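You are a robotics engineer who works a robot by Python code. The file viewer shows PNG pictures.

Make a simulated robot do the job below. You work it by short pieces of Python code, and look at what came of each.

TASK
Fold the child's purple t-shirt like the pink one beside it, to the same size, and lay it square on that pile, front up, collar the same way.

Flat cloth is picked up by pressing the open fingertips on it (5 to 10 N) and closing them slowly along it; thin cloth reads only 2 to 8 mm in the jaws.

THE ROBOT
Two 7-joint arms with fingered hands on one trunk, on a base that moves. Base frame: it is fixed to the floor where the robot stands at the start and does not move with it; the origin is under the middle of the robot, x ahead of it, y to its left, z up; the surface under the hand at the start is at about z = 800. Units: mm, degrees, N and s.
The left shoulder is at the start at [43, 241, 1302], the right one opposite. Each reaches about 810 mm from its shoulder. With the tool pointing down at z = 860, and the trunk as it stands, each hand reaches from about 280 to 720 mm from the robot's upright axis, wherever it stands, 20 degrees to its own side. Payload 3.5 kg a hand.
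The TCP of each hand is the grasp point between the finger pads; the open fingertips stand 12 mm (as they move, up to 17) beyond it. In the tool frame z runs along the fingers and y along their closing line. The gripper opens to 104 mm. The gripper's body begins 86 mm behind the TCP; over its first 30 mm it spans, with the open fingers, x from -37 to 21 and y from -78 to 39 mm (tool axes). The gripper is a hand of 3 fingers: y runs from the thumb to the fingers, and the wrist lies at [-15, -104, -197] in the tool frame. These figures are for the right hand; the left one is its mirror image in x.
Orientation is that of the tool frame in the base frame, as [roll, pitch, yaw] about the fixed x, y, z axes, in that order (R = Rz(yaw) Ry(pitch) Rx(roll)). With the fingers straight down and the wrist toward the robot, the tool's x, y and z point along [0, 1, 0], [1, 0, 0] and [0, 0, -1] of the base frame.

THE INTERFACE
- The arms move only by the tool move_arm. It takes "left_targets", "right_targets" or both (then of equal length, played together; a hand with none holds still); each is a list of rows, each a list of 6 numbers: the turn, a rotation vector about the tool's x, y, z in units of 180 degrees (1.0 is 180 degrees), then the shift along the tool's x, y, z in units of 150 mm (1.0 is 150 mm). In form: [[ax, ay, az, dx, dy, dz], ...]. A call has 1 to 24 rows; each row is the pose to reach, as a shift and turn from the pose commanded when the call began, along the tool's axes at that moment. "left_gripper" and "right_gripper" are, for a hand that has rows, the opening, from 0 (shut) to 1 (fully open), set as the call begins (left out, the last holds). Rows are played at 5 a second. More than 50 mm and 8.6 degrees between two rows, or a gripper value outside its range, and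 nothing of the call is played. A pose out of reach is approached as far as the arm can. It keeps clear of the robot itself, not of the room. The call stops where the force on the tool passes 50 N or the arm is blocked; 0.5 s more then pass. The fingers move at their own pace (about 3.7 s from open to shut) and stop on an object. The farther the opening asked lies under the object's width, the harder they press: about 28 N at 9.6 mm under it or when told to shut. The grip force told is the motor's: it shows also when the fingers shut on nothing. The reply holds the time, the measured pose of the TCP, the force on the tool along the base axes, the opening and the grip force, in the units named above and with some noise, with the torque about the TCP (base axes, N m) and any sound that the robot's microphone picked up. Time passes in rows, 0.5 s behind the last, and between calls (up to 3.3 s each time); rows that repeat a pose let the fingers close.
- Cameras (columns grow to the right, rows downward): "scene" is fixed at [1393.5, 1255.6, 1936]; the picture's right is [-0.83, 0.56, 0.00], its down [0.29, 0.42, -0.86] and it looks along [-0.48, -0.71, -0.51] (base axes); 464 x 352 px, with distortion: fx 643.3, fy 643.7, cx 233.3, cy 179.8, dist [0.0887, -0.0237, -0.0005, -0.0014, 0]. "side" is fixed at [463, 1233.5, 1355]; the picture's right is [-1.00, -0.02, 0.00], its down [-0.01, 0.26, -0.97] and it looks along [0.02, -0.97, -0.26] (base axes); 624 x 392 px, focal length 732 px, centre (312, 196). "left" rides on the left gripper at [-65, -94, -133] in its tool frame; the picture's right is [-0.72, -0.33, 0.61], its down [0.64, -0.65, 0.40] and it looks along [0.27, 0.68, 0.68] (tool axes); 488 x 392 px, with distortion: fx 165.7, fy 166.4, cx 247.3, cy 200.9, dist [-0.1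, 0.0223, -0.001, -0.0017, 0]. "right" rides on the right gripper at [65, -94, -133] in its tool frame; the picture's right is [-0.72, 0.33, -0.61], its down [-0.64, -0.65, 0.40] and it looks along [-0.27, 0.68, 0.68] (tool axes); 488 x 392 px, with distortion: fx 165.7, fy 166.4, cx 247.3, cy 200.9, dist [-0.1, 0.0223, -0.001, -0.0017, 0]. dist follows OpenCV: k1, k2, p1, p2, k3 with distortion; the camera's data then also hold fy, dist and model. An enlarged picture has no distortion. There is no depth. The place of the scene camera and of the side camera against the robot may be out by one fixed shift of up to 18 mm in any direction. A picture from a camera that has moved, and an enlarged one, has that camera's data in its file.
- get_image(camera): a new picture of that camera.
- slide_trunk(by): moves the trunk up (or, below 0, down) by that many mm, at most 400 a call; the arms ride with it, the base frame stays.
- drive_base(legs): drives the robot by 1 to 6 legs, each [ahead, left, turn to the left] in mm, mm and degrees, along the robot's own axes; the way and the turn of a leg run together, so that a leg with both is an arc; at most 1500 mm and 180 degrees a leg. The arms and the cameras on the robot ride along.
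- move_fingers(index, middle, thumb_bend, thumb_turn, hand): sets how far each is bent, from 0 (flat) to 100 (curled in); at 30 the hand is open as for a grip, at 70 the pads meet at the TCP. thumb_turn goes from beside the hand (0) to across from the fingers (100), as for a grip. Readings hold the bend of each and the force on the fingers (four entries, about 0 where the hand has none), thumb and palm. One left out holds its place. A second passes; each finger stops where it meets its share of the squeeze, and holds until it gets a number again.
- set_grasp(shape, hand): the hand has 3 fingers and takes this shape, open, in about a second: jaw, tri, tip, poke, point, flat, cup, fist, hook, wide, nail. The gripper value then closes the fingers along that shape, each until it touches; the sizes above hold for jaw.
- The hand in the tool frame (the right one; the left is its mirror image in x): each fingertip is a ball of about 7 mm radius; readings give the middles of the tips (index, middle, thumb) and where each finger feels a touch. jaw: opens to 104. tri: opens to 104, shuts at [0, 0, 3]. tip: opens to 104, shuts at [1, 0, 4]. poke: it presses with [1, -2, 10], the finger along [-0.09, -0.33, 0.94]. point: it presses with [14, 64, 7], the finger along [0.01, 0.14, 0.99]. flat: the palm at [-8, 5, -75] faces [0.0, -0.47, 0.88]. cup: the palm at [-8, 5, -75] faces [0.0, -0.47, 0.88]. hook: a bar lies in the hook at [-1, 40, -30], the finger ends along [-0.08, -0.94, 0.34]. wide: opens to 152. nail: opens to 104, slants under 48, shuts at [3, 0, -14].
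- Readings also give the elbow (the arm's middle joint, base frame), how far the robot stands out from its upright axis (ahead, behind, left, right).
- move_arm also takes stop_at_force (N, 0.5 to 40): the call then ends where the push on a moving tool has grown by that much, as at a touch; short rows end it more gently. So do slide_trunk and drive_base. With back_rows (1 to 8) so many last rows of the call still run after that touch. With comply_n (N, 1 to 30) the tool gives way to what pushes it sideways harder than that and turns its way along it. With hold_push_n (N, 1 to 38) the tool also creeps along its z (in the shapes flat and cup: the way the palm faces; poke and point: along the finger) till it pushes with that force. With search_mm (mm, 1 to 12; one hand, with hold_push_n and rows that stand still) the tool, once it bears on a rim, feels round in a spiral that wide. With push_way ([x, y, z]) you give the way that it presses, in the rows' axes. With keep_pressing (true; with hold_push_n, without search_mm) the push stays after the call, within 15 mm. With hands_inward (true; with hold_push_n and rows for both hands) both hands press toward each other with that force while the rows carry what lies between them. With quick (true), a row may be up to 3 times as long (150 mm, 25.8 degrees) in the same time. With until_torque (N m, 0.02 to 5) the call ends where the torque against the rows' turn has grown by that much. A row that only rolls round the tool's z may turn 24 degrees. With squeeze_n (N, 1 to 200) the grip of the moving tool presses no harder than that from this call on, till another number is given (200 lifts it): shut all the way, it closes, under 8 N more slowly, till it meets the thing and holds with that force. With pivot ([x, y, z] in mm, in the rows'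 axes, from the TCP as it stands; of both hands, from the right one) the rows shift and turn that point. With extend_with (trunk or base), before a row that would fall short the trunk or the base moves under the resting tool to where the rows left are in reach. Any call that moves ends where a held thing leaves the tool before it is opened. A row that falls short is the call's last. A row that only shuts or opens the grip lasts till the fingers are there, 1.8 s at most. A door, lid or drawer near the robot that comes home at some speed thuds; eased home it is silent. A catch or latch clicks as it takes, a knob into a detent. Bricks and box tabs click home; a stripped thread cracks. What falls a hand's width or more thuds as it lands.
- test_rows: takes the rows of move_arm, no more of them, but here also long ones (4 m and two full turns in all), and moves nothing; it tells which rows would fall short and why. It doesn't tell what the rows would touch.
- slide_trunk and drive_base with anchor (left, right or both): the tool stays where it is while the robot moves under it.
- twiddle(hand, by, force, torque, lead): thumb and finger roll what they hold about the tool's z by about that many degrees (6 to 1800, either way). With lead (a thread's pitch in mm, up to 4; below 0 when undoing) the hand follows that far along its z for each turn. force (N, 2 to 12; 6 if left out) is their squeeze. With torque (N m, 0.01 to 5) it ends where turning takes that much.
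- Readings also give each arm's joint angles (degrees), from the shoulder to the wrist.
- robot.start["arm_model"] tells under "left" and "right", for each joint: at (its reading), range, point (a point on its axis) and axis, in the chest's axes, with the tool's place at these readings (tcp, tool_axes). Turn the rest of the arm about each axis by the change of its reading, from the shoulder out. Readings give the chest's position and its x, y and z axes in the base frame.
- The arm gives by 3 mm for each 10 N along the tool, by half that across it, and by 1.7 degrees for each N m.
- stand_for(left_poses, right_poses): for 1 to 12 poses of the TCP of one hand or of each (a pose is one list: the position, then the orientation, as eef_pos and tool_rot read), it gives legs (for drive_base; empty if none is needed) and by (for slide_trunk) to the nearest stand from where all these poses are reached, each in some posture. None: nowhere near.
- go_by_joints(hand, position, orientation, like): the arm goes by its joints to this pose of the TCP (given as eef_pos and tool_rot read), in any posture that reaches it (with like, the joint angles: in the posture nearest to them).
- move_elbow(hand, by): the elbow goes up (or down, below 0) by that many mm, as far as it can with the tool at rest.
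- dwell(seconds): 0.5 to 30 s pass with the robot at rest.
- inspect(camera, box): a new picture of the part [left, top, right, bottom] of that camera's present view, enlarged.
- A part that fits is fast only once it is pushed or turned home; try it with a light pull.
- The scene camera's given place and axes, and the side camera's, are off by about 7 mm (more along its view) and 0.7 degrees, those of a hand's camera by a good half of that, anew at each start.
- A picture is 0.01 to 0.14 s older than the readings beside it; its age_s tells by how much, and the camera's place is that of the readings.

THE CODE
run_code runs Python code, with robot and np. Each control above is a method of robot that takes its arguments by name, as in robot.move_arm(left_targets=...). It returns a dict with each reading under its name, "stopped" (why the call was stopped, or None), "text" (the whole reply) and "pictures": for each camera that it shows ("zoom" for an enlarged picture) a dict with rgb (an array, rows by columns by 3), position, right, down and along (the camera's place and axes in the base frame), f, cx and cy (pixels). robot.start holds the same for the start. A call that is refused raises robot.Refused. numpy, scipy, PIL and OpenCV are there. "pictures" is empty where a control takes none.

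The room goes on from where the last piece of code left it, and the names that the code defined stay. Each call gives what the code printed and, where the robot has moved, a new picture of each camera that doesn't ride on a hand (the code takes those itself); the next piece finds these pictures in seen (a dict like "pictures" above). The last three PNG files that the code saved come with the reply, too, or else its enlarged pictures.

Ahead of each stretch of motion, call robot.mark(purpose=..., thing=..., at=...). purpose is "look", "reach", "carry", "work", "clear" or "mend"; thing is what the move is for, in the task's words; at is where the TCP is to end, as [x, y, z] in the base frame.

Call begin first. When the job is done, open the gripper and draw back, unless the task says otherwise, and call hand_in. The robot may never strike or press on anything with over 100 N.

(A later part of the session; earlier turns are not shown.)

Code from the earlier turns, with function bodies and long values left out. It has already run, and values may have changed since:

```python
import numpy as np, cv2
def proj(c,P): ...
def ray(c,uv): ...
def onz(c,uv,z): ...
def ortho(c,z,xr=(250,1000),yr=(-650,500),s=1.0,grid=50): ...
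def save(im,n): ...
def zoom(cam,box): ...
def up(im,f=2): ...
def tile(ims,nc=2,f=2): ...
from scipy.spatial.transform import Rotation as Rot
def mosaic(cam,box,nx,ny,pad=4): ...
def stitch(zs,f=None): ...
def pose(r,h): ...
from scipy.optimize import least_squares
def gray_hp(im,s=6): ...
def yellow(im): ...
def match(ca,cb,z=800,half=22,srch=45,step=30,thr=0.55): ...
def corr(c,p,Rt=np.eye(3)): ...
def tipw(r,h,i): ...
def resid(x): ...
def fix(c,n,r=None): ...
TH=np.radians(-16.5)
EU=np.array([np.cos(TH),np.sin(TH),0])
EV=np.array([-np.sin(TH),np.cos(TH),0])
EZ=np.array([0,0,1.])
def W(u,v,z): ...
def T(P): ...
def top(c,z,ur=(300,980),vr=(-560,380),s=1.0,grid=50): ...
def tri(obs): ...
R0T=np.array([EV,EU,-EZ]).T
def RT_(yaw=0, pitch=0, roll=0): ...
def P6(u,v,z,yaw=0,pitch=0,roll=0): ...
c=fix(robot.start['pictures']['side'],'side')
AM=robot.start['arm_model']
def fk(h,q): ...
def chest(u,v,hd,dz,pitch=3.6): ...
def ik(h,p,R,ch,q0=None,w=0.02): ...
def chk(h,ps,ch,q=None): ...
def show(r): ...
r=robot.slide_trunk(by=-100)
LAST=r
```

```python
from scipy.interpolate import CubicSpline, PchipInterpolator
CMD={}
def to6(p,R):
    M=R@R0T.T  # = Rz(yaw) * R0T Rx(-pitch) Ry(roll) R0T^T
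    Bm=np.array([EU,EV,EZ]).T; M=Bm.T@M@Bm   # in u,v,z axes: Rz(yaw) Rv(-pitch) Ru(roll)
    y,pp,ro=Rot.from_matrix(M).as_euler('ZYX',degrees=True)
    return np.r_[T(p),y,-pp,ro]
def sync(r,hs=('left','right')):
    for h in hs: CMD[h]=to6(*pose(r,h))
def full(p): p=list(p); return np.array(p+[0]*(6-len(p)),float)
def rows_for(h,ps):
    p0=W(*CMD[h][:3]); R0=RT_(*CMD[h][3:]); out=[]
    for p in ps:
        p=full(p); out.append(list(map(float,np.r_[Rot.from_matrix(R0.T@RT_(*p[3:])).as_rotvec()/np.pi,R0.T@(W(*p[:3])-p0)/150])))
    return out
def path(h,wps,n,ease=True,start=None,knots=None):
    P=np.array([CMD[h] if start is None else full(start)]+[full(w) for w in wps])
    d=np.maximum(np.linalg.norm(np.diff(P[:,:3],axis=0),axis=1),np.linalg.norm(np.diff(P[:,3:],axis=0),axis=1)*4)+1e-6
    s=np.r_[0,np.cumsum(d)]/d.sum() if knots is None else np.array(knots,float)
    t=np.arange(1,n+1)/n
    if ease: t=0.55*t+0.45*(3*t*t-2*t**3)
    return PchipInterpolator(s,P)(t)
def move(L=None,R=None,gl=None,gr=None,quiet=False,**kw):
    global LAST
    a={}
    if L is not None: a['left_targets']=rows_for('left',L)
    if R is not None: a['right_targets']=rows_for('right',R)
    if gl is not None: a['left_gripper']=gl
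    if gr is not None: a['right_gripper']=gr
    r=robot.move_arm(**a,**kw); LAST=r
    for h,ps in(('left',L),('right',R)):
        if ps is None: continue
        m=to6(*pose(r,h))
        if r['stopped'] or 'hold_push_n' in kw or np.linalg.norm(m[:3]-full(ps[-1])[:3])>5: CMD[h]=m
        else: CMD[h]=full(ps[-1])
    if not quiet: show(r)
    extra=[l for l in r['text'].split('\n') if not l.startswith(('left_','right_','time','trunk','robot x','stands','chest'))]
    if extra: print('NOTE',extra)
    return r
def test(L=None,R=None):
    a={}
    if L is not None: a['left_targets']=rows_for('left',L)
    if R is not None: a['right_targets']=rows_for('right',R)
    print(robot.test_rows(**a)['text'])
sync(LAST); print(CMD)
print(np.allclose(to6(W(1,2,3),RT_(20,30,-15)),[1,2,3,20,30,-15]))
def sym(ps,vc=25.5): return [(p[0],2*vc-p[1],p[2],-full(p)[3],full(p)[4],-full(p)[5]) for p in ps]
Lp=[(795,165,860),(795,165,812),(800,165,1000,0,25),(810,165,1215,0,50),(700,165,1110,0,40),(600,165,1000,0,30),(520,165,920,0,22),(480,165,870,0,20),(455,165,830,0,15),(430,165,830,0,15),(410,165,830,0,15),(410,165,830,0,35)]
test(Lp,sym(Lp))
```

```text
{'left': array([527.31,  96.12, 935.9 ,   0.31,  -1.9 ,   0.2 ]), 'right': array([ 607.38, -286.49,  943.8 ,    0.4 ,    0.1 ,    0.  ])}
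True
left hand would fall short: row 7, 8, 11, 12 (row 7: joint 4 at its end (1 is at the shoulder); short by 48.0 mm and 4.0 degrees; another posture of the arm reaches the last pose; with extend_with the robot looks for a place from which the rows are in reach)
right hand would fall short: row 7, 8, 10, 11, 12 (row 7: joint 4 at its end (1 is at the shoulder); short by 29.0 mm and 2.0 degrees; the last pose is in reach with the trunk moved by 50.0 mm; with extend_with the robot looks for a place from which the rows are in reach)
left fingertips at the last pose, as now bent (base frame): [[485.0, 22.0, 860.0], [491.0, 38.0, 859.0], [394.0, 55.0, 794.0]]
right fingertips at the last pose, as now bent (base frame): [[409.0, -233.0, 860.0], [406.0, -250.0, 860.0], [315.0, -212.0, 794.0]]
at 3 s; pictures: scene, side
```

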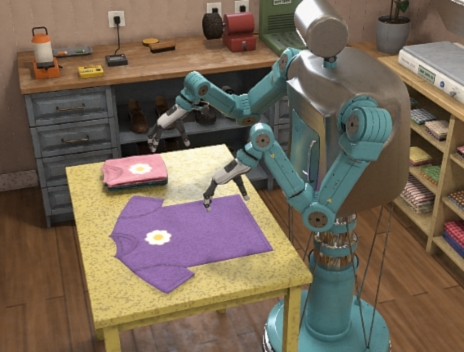

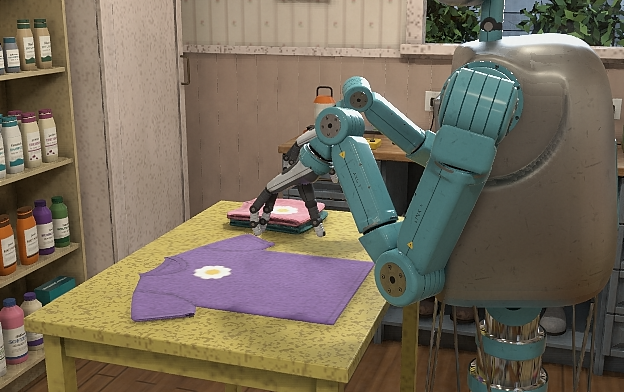

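```python
robot.mark(purpose='reach',thing="shoulders of the purple t-shirt",at=W(787,161,815).tolist())
gL=(787,161,832,10,0,0); gR=(786,-111,832,-10,0,0)
r=move(path('left',[(740,150,885,8),gL],13),path('right',[(745,-150,895,-8),gR],13),gl=0.385,gr=0.385)
print(r['left_fingertips'],r['right_fingertips'])
def look(box_sc=[60,135,320,335],box_sd=[90,170,420,360]):
    return fix(zoom('scene',box_sc),'scene'),fix(zoom('side',box_sd),'side')
def boxat(cam,uvz,half):
    c=fix(robot.start['pictures'][cam],cam); P=W(*uvz); uv=proj(c,P); s=half*c['f']/np.linalg.norm(P-c['position'])
    H,Wd=c['rgb'].shape[:2]; a=Wd/H
    return [int(max(0,uv[0]-s*a)),int(max(0,uv[1]-s)),int(min(Wd,uv[0]+s*a)),int(min(H,uv[1]+s))]
def close(cam,uvz,half=70): return fix(zoom(cam,boxat(cam,uvz,half)),cam)
def hand(h,box=None):
    rr=robot.get_image(camera=h) if box is None else robot.inspect(camera=h,box=box)
    c=rr['pictures'][h if box is None else 'zoom']; return fix(c,h,LAST)
save(tile([close('side',(787,161,825))['rgb'],close('side',(787,-111,825))['rgb'],hand('left')['rgb'],hand('right')['rgb']],f=1.5),'a.png')
```

```text
t 6.6 stopped None
left uvz [786.9 161.2 830. ] F [-0.1  0.4  0.6] w 39.2 gf 0.1 ff [0.1, 0.0, 0.0, 0.2, 0.1, 0.1] q [ 56.   7. -39.  59.  10. -68.  42.]
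    tips [[814.6, 160.2, 825.9], [812.3, 177.0, 825.4], [759.0, 157.4, 827.1]] elbow [ 429.  278. 1018.]
right uvz [ 786.  -110.5  831. ] F [-0.8  0.   1. ] w 39.4 gf 0.0 ff [0.0, 0.0, 0.0, 0.1, 0.0, 0.0] q [ 55.   4. -36.  59.   5. -70.  41.]
    tips [[814.0, -109.7, 827.4], [811.1, -126.1, 826.5], [758.4, -105.5, 827.7]] elbow [ 428. -228. 1013.]
base [120.9  17.1] 0.3 chest [ 169.1   16.8 1203. ] pitch 7.5 [-297.0, 457.0]
NOTE ["left joints allow a turn about the tool's z of: [60.0, -40.0]", "right joints allow a turn about the tool's z of: [40.0, -60.0]"]
[[-5.8, 27.1, 4.0], [11.2, 27.7, 4.4], [1.0, -28.2, 3.0]] [[5.7, 27.5, 3.6], [-10.9, 27.5, 4.5], [0.2, -28.0, 3.3]]
at 7 s; pictures: scene, side, a.png
```

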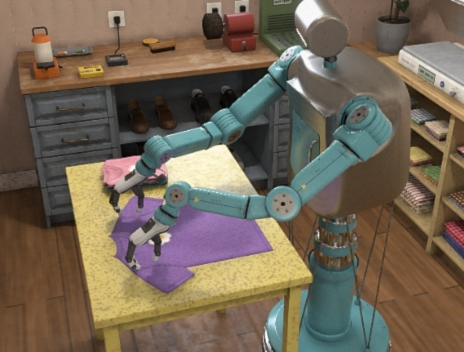

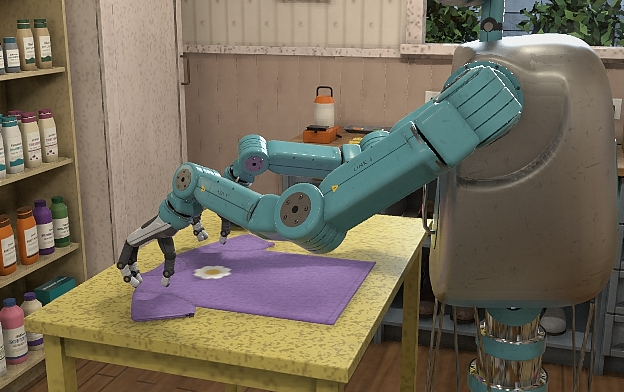

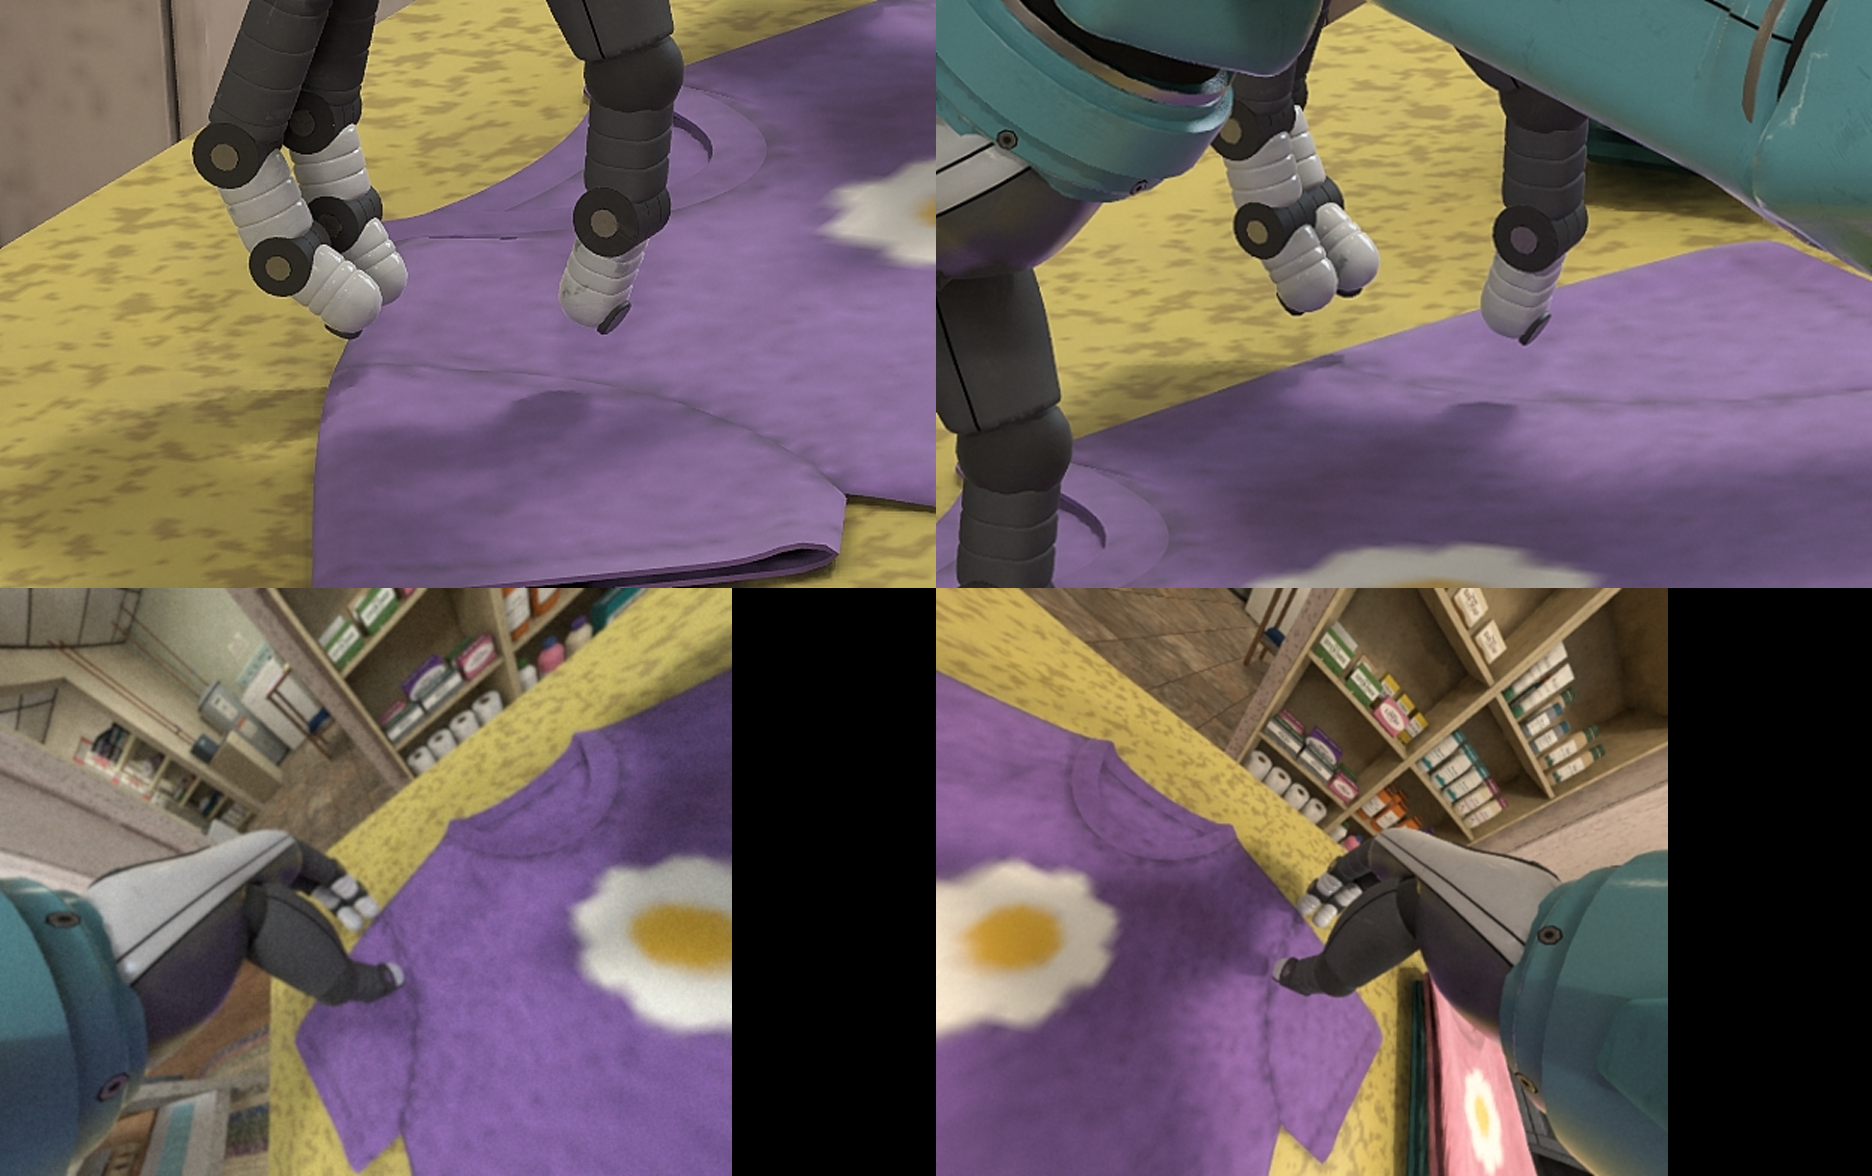

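```python
def dz(h,d,n=1): 
    p=CMD[h].copy(); p[2]+=d; return [p]*n
r=move(dz('left',-7)+dz('left',-12,5),dz('right',-7)+dz('right',-12,5),hold_push_n=7)
print(r['text'])
```

```text
t 8.3 stopped None
left uvz [787.  160.3 812.9] F [-1.   1.6  6.9] w 39.8 gf 0.1 ff [0.1, 0.0, 0.0, 0.1, 0.0, 0.0] q [ 56.   6. -40.  56.   9. -65.  42.]
    tips [[814.7, 159.2, 808.9], [812.3, 176.1, 808.4], [759.0, 156.4, 809.9]] elbow [ 427.  274. 1016.]
right uvz [ 786.1 -110.7  812.9] F [-1.6 -0.7  7. ] w 40.3 gf 0.1 ff [0.0, 0.1, 0.1, 0.1, 0.0, 0.0] q [ 54.   4. -36.  56.   4. -66.  42.]
    tips [[814.2, -109.9, 809.3], [811.3, -126.2, 808.4], [758.6, -105.6, 809.6]] elbow [ 427. -224. 1011.]
base [120.9  17.1] 0.3 chest [ 167.8   16.9 1203. ] pitch 7.4 [-297.0, 457.0]
NOTE ["left joints allow a turn about the tool's z of: [60.0, -40.0]", "right joints allow a turn about the tool's z of: [40.0, -60.0]"]
time: 8.3
left_eef_pos: [800.1, -69.8, 812.9]
left_tool_rot: [180.0, 0.3, 83.4]
left_force: [-1.0, 1.6, 6.9]
left_mean force: [-0.67, 0.94, 6.2]
left_moment: [-0.01, -0.03, -0.02]
left_grip_width: 39.8
left_grip_force: 0.1
left_shape: jaw
left_bend: [55.0, 55.0, 54.0, 100.0]
left_finger forces: [0.1, 0.0, 0.0, 0.1, 0.0, 0.0]
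left_fingertips: [[-5.8, 27.1, 4.0], [11.2, 27.7, 4.4], [1.0, -28.2, 3.0]]
left_joint angles: [55.7, 6.2, -39.7, 55.7, 8.7, -64.6, 42.0]
left_elbow: [487.0, 141.0, 1016.0]
right_eef_pos: [722.3, -329.4, 812.9]
right_tool_rot: [179.9, 0.0, 63.5]
right_force: [-1.6, -0.7, 7.0]
right_mean force: [-1.05, -0.4, 5.79]
right_moment: [0.04, -0.03, 0.02]
right_grip_width: 40.3
right_grip_force: 0.1
right_shape: jaw
right_bend: [55.0, 55.0, 54.0, 100.0]
right_finger forces: [0.0, 0.1, 0.1, 0.1, 0.0, 0.0]
right_fingertips: [[5.7, 27.5, 3.6], [-10.9, 27.5, 4.5], [0.2, -28.0, 3.3]]
right_joint angles: [54.4, 3.7, -36.3, 55.9, 4.4, -65.9, 41.7]
right_elbow: [346.0, -336.0, 1011.0]
left joints allow a turn about the tool's z of: [60.0, -40.0]
right joints allow a turn about the tool's z of: [40.0, -60.0]
trunk travel left (down, up): [-297.0, 457.0]
robot x, y, heading: [120.8, -17.9, -16.2]
stands out: [730.0, 240.0, 330.0, 320.0]
chest position: [165.7, -31.5, 1203.0]
chest axes: [[0.9527, -0.2753, -0.1286], [0.2776, 0.9607, 0.0], [0.1235, -0.0357, 0.9917]]
at 8 s; pictures: scene, side
```

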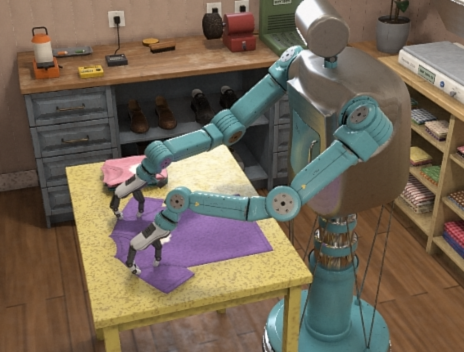

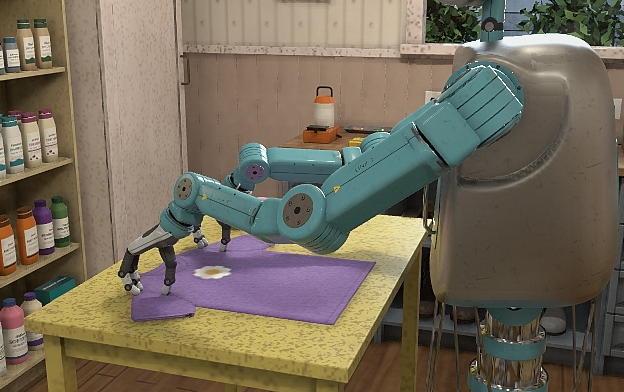

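```python
a0=close('side',(787,161,815),50)['rgb']
r=move(dz('left',0,9),dz('right',0,9),gl=0,gr=0,hold_push_n=7)
save(tile([a0,close('side',(787,161,815),50)['rgb'],close('side',(787,-111,815),50)['rgb'],close('scene',(787,161,815),70)['rgb'],hand('left',[180,170,330,290])['rgb'],hand('right',[170,170,320,290])['rgb']],nc=3,f=1.1),'a.png')
```

```text
t 12.1 stopped None
left uvz [786.8 159.5 813.2] F [-2.   0.3  7.2] w 0.0 gf 28.3 ff [0.1, 0.0, 0.0, 0.0, 0.0, 0.0] q [ 56.   6. -40.  56.   9. -65.  42.]
    tips [[790.5, 153.9, 809.7], [783.5, 172.8, 810.6], [776.8, 157.4, 809.9]] elbow [ 427.  273. 1016.]
right uvz [ 785.7 -109.9  813.3] F [-1.7  0.2  6.9] w 0.0 gf 27.7 ff [0.0, 0.0, 0.0, 0.0, 0.0, 0.0] q [ 54.   4. -36.  56.   4. -66.  42.]
    tips [[788.0, -104.6, 809.8], [784.8, -119.5, 809.9], [774.2, -108.5, 809.2]] elbow [ 427. -224. 1011.]
base [120.9  17.1] 0.3 chest [ 167.9   16.9 1203. ] pitch 7.4 [-297.0, 457.0]
NOTE ["left joints allow a turn about the tool's z of: [60.0, -40.0]", "right joints allow a turn about the tool's z of: [40.0, -60.0]"]
at 12 s; pictures: scene, side
```

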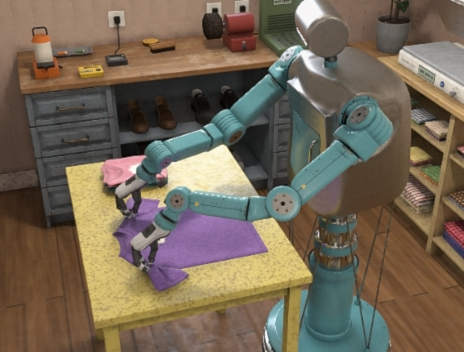

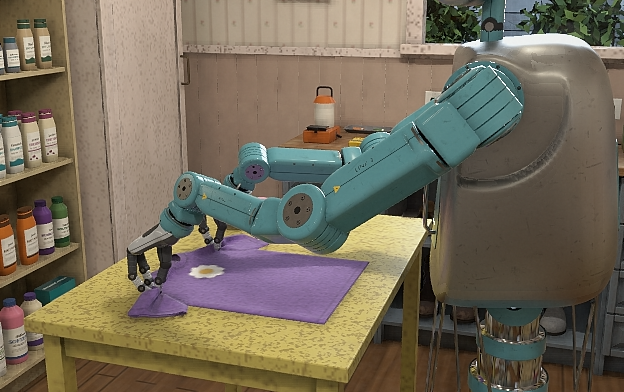

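View /workdir/runs/start0/a.png

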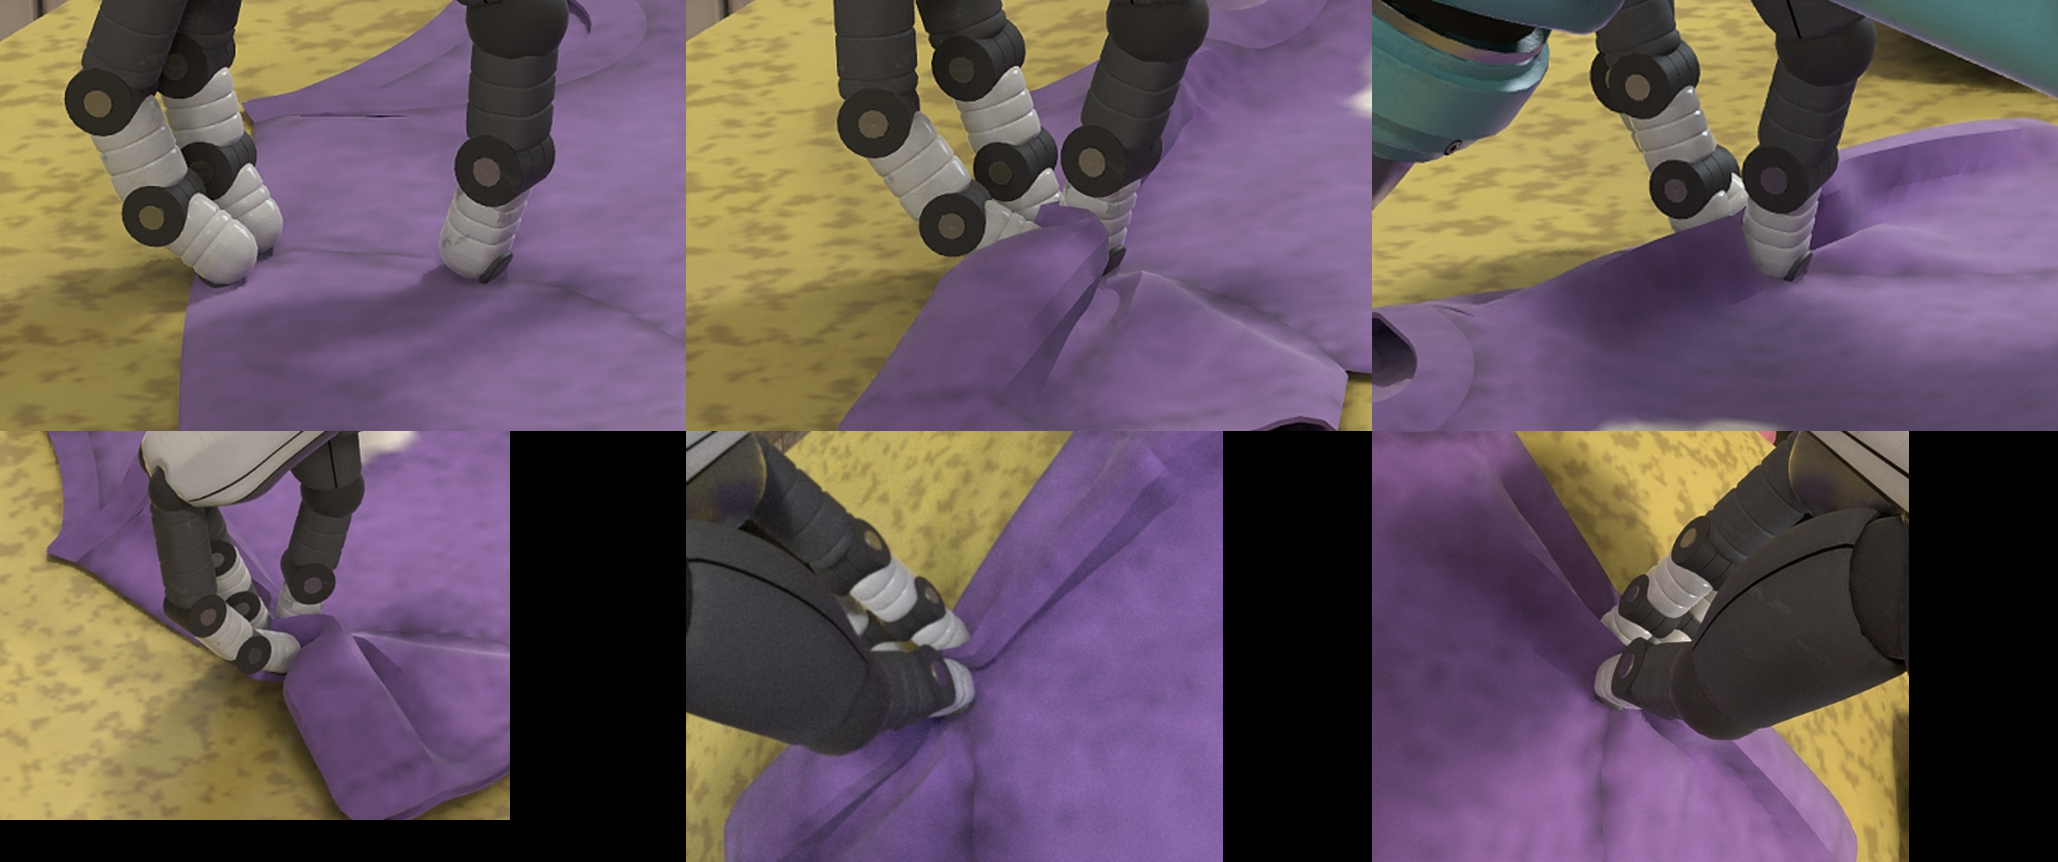

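```python
robot.mark(purpose='work',thing="turn the purple t-shirt face down",at=W(790,161,960).tolist())
Lp=[(787,160,860,8,3),(790,161,960,4,18)]
r=move(path('left',Lp,9),path('right',sym(Lp),9))
def view(c1=(680,25,900),h1=260,c2=None,h2=None,n='a.png'):
    a=close('scene',c1,h1); b=close('side',c2 or c1,h2 or h1*0.8); save(tile([a['rgb'],b['rgb']],f=1.8),n); return a,b
view();
save(tile([hand('left')['rgb'],hand('right')['rgb']],f=1.8),'b.png')
```

```text
t 14.5 stopped None
left uvz [790.3 162.4 956.1] F [-0.7 -1.1 -0.1] w 0.0 gf 28.3 ff [0.1, 0.0, 0.0, 0.0, 0.0, 0.0] q [ 54.  15. -38.  87.   4. -74.  41.]
    tips [[794.4, 156.5, 953.6], [789.1, 176.0, 953.5], [781.6, 161.6, 950.3]] elbow [ 418.  318. 1013.]
right uvz [ 790.4 -110.6  955.6] F [-0.8  1.8 -0.6] w 0.0 gf 28.0 ff [0.0, 0.1, 0.0, 0.1, 0.1, 0.1] q [ 54.  13. -38.  87.   2. -74.  42.]
    tips [[793.1, -105.2, 952.7], [791.5, -120.3, 952.6], [780.6, -110.5, 948.2]] elbow [ 421. -271. 1011.]
base [120.9  17.1] 0.3 chest [ 169.3   16.9 1203.1] pitch 7.5 [-297.0, 457.0]
NOTE ["left joints allow a turn about the tool's z of: [100.0, -90.0]", "right joints allow a turn about the tool's z of: [90.0, -110.0]"]
at 15 s; pictures: scene, side, b.png
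```

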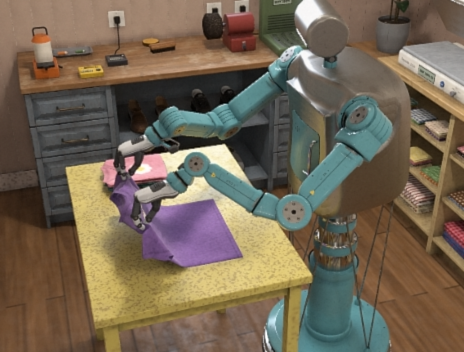

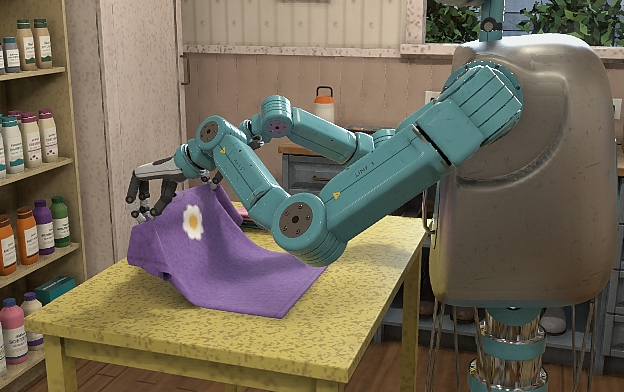

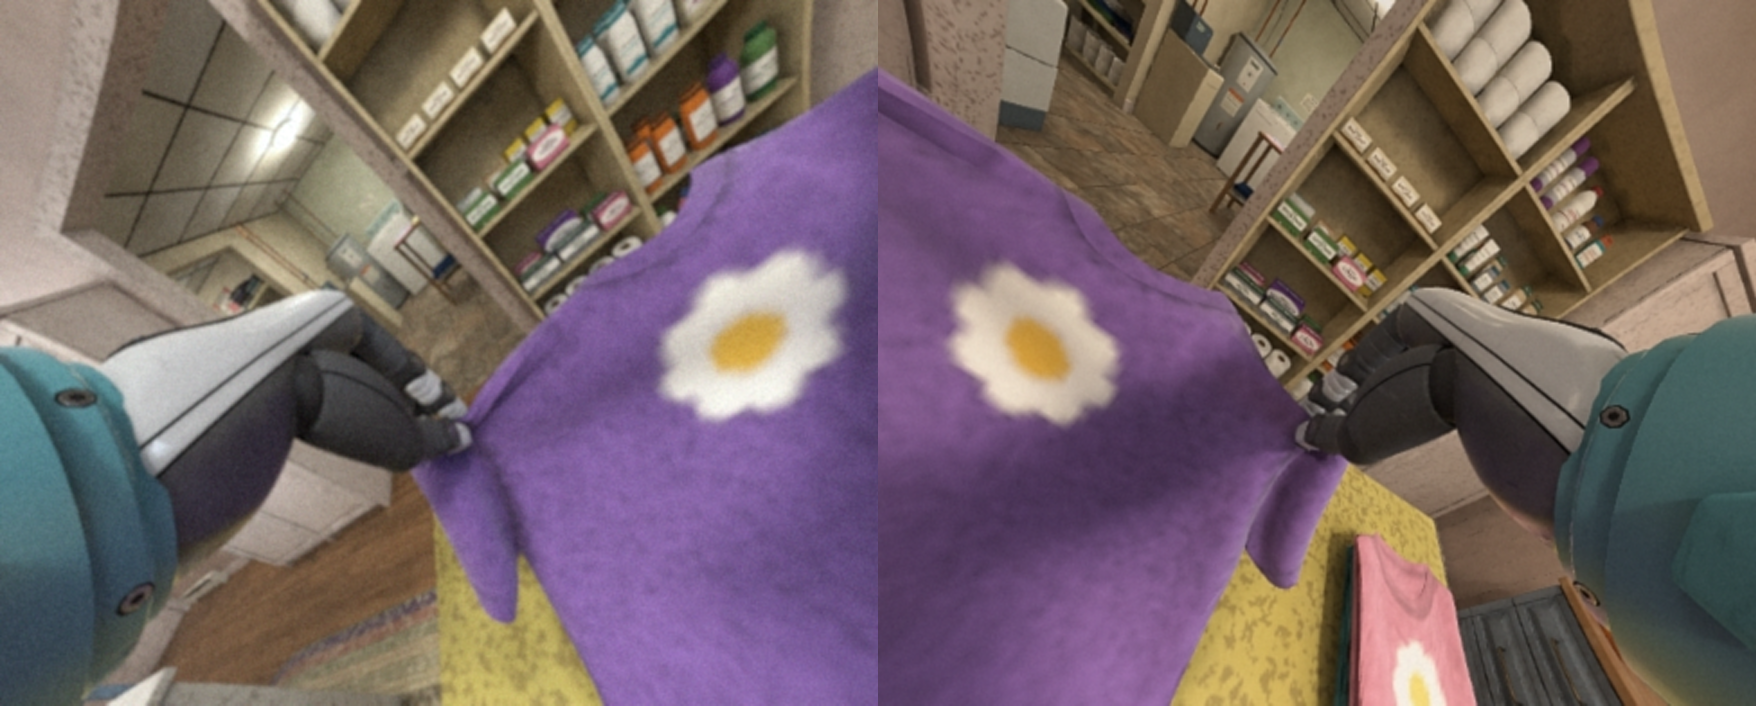

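```python
robot.mark(purpose='work',thing="turn the purple t-shirt face down",at=W(805,161,1185).tolist())
r=robot.slide_trunk(by=130); LAST=r; show(r); sync(r)
Lp=[(805,162,1185,0,35)]
r=move(path('left',Lp,7),path('right',sym(Lp),7))
view((780,25,1000),280);
Lp=[(720,162,1120,0,33),(620,162,1020,0,30),(520,162,915,0,28),(480,162,865,0,28),(450,162,830,0,30),(430,162,822,0,30)]
test(Lp,sym(Lp))
```

```text
t 17.5 stopped None
left uvz [ 791.1  161.9 1085. ] F [-0.9 -0.5  0.9] w 0.0 gf 27.9 ff [0.0, 0.0, 0.0, 0.1, 0.1, 0.1] q [ 48.   3. -23.  77.  -5. -68.  27.]
    tips [[795.2, 156.1, 1082.5], [789.9, 175.6, 1082.4], [782.4, 161.2, 1079.2]] elbow [ 390.  262. 1137.]
right uvz [ 790.5 -110.2 1085.1] F [-0.8  1.   0.5] w 0.0 gf 28.3 ff [0.0, 0.1, 0.0, 0.1, 0.0, 0.1] q [ 47.   1. -22.  77.  -7. -69.  28.]
    tips [[793.3, -104.8, 1082.2], [791.6, -120.0, 1082.2], [780.8, -110.2, 1077.6]] elbow [ 390. -216. 1134.]
base [122.1  15.8] 0.2 chest [ 140.5   16.6 1333.1] pitch 2.8 [-427.0, 327.0]
t 19.5 stopped None
left uvz [ 804.4  161.7 1186.1] F [-1.3 -1.5  0.6] w 0.0 gf 28.5 ff [0.0, 0.0, 0.0, 0.0, 0.0, 0.0] q [ 52.  13. -33.  88.  -2. -62.  36.]
    tips [[808.6, 155.5, 1184.8], [805.1, 175.4, 1183.5], [798.2, 161.3, 1178.1]] elbow [ 398.  314. 1156.]
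right uvz [ 805.1 -111.8 1185.9] F [-0.9  1.4 -0.4] w 0.0 gf 27.9 ff [0.0, 0.1, 0.1, 0.1, 0.0, 0.0] q [ 54.  14. -36.  88.  -2. -63.  39.]
    tips [[808.2, -106.2, 1183.8], [807.7, -121.4, 1183.6], [798.0, -112.5, 1176.0]] elbow [ 407. -277. 1163.]
base [122.   15.8] 0.2 chest [ 139.9   16.7 1332.9] pitch 2.8 [-427.0, 327.0]
NOTE ["left joints allow a turn about the tool's z of: [110.0, -100.0]", "right joints allow a turn about the tool's z of: [100.0, -110.0]"]
every row is in reach
left fingertips at the last pose, as now bent (base frame): [[460.0, 27.0, 820.0], [463.0, 46.0, 820.0], [452.0, 35.0, 815.0]]
right fingertips at the last pose, as now bent (base frame): [[384.0, -224.0, 821.0], [379.0, -239.0, 821.0], [372.0, -227.0, 815.0]]
at 21 s; pictures: scene, side
```

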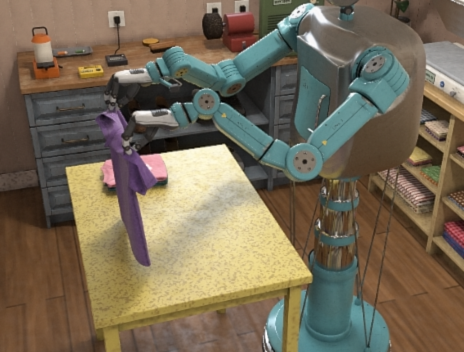

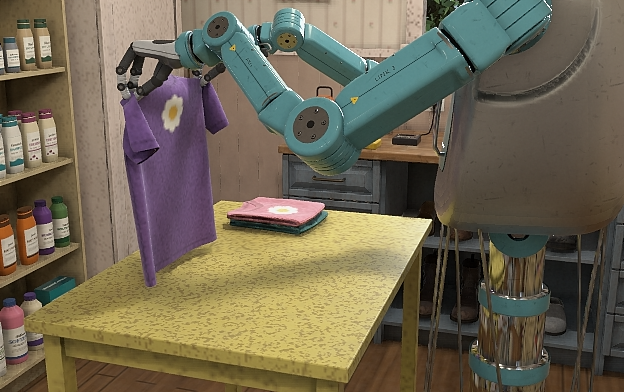

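```python
a=close('scene',(780,25,1000),240); b=close('side',(780,60,1000),230)
c=close('scene',(780,120,1120),110); d=close('side',(780,150,1120),100)
save(tile([a['rgb'],b['rgb'],c['rgb'],d['rgb']],f=1.6),'a.png')
sc=fix(seen['scene'],'scene'); sd=fix(seen['side'],'side')
print(tri([(sc,(148,266)),(sd,(152,287))]))
save(tile([hand('left')['rgb'],hand('right')['rgb']],f=1.8),'b.png')
```

```text
(array([779.98, 168.74, 819.7 ]), [1.1, 1.1])
at 21 s; pictures: a.png, b.png
```

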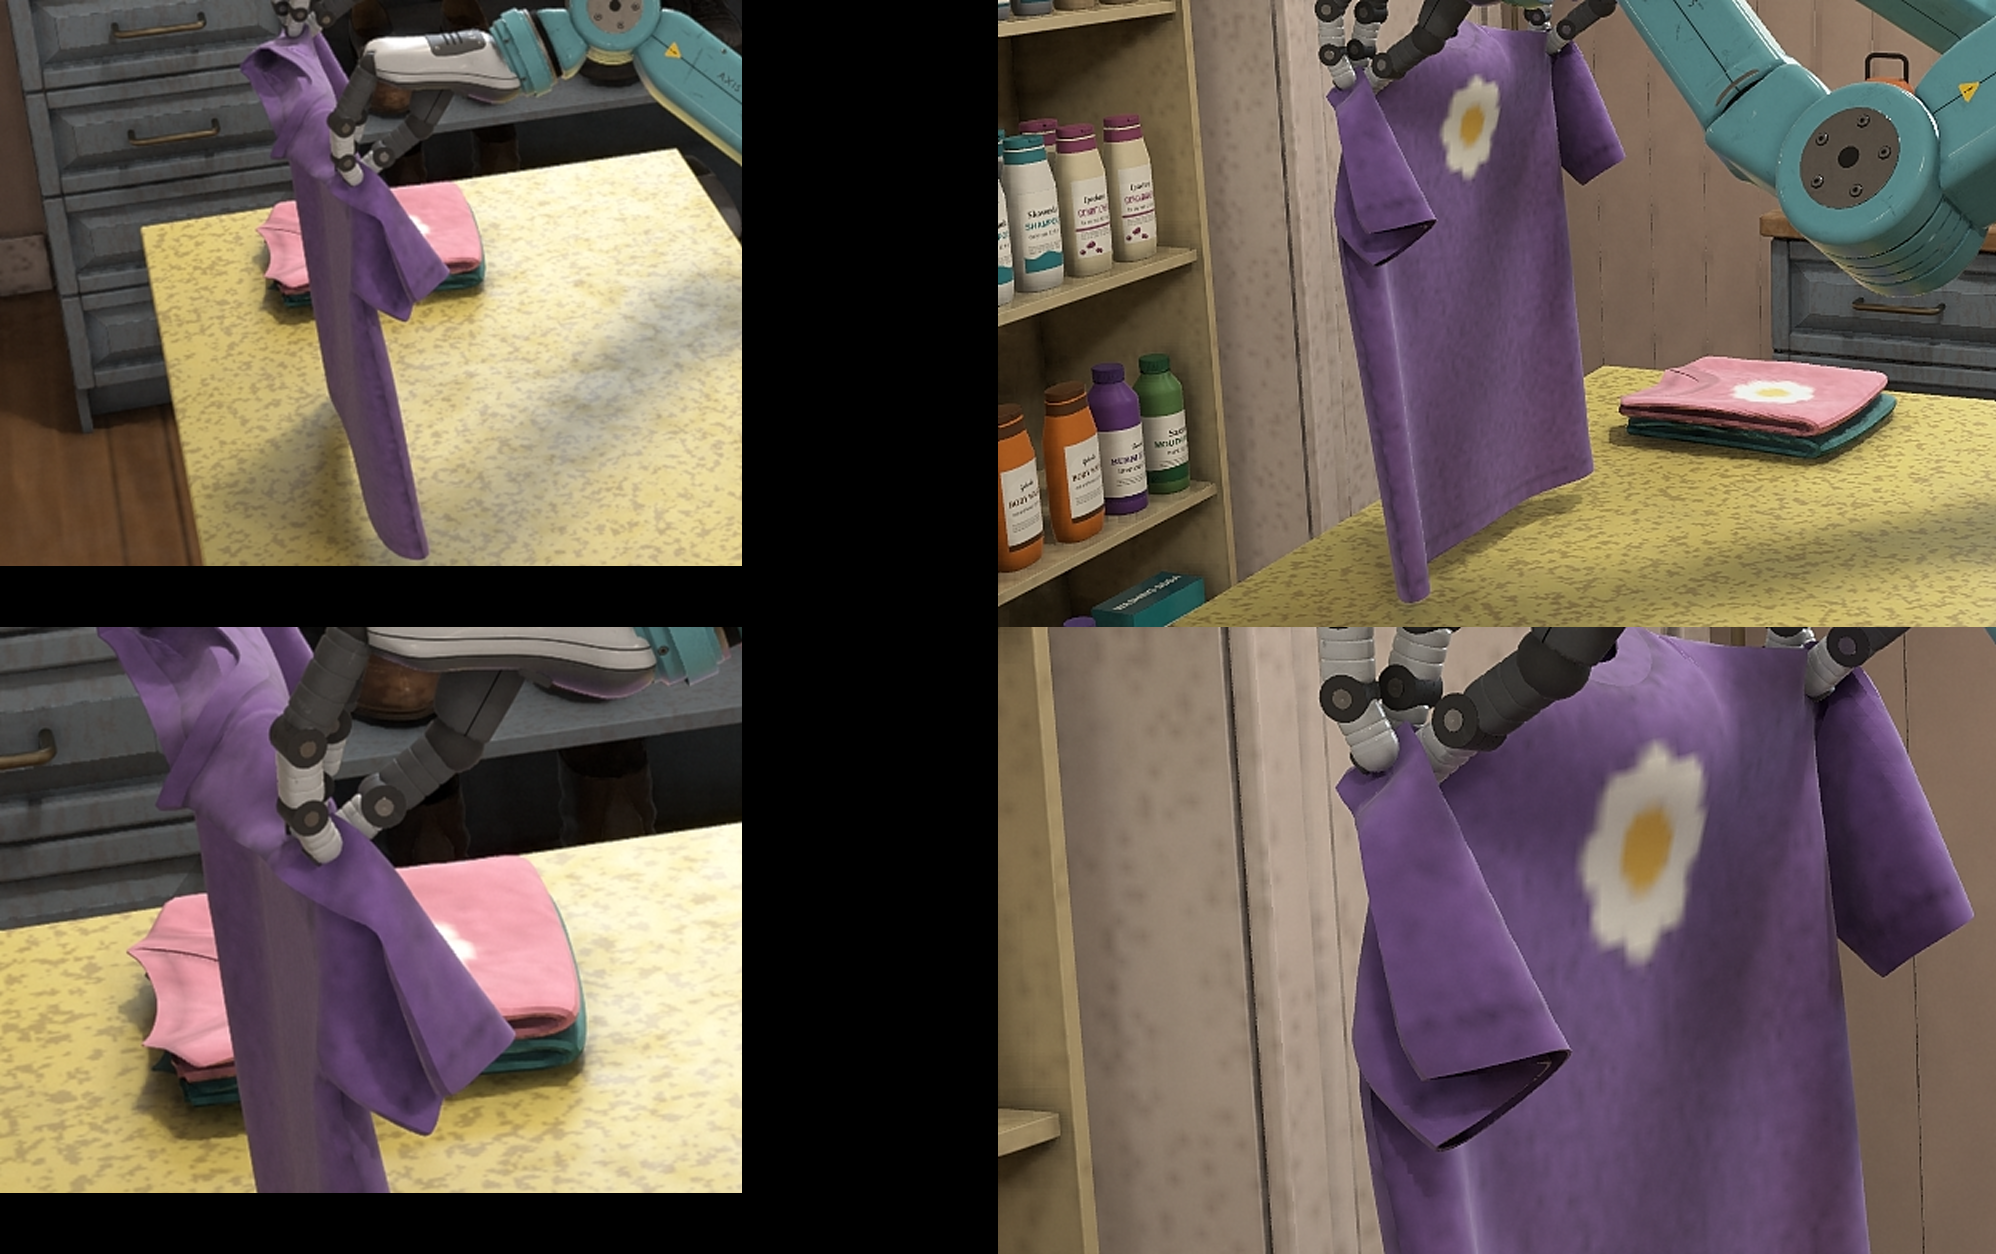

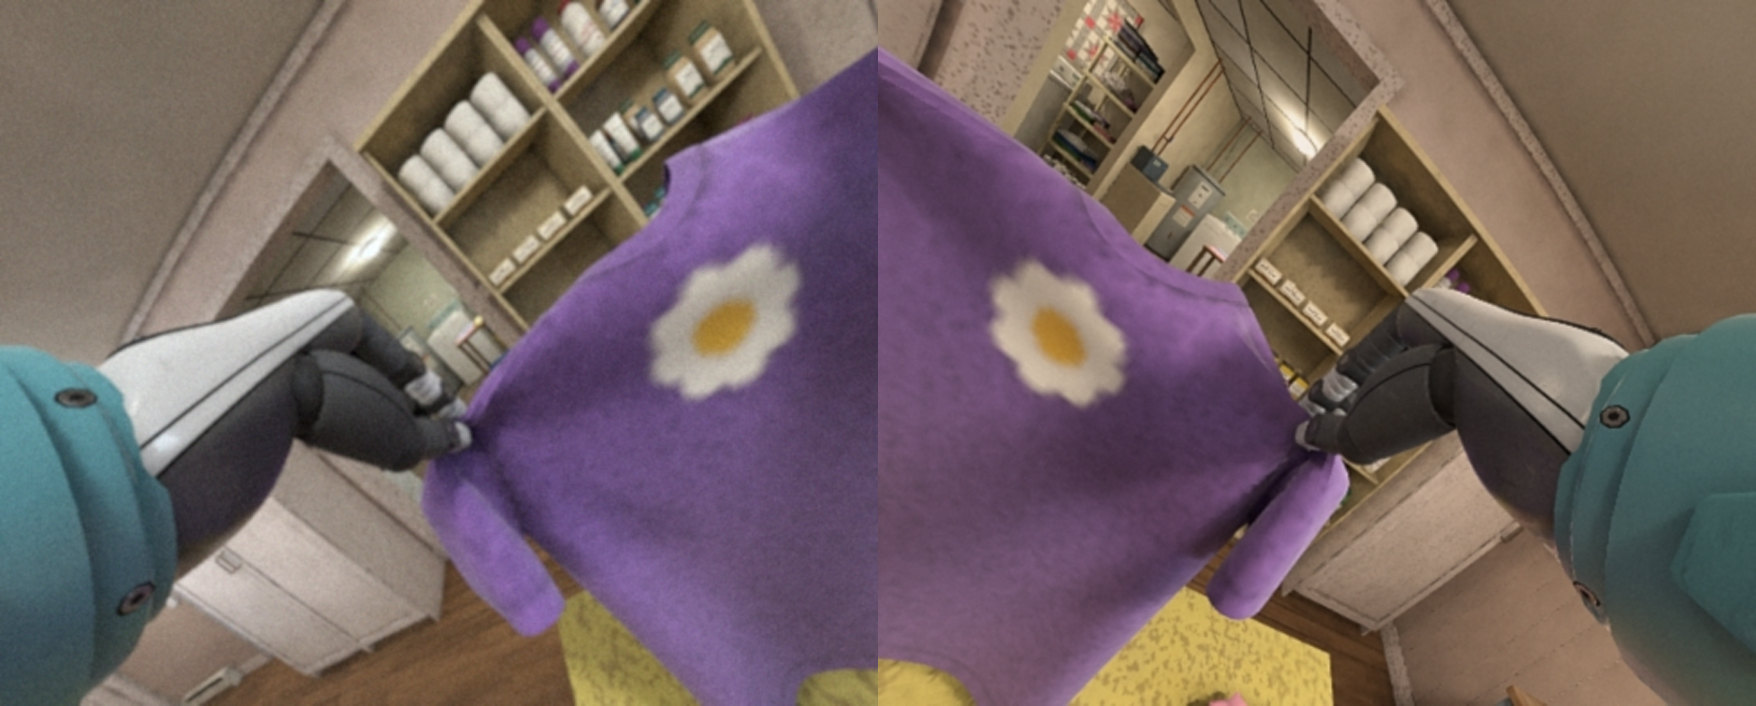

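```python
robot.mark(purpose='work',thing="turn the purple t-shirt face down",at=W(590,162,975).tolist())
Lp=[(832,162,1184,-4,35,3),(800,162,1160,-8,35,6),(760,162,1130,-11,35,8),(700,162,1078,-15,34,11),(590,162,975,-22,32,15)]
kn=[0,.17,.33,.45,.63,1]
r=move(path('left',Lp,20,knots=kn),path('right',sym(Lp),20,knots=kn))
a=close('scene',(660,25,880),240); b=close('side',(660,60,890),190)
save(tile([a['rgb'],b['rgb'],hand('left')['rgb'],hand('right')['rgb']],f=1.6),'a.png')
```

```text
t 25.4 stopped None
left uvz [589.3 161.3 975.7] F [-1.4 -0.8  1.7] w 0.0 gf 28.1 ff [0.0, 0.0, 0.1, 0.1, 0.1, 0.1] q [  7.  31. -40. 118. -26. -47.  42.]
    tips [[592.0, 154.8, 972.9], [593.3, 174.7, 976.2], [583.3, 164.1, 968.1]] elbow [ 198.  395. 1065.]
right uvz [ 588.9 -110.9  976.1] F [ 0.   1.7 -0.1] w 0.0 gf 27.9 ff [0.0, 0.1, 0.0, 0.1, 0.0, 0.1] q [ 10.  31. -45. 118. -28. -51.  47.]
    tips [[590.6, -105.3, 972.8], [593.7, -119.9, 975.8], [582.3, -115.3, 966.8]] elbow [ 217. -362. 1068.]
base [122.   15.8] 0.2 chest [ 139.9   16.6 1333.1] pitch 2.8 [-427.0, 327.0]
NOTE ["left joints allow a turn about the tool's z of: [290.0, -50.0]", "right joints allow a turn about the tool's z of: [50.0, -290.0]"]
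at 26 s; pictures: scene, side, a.png
```

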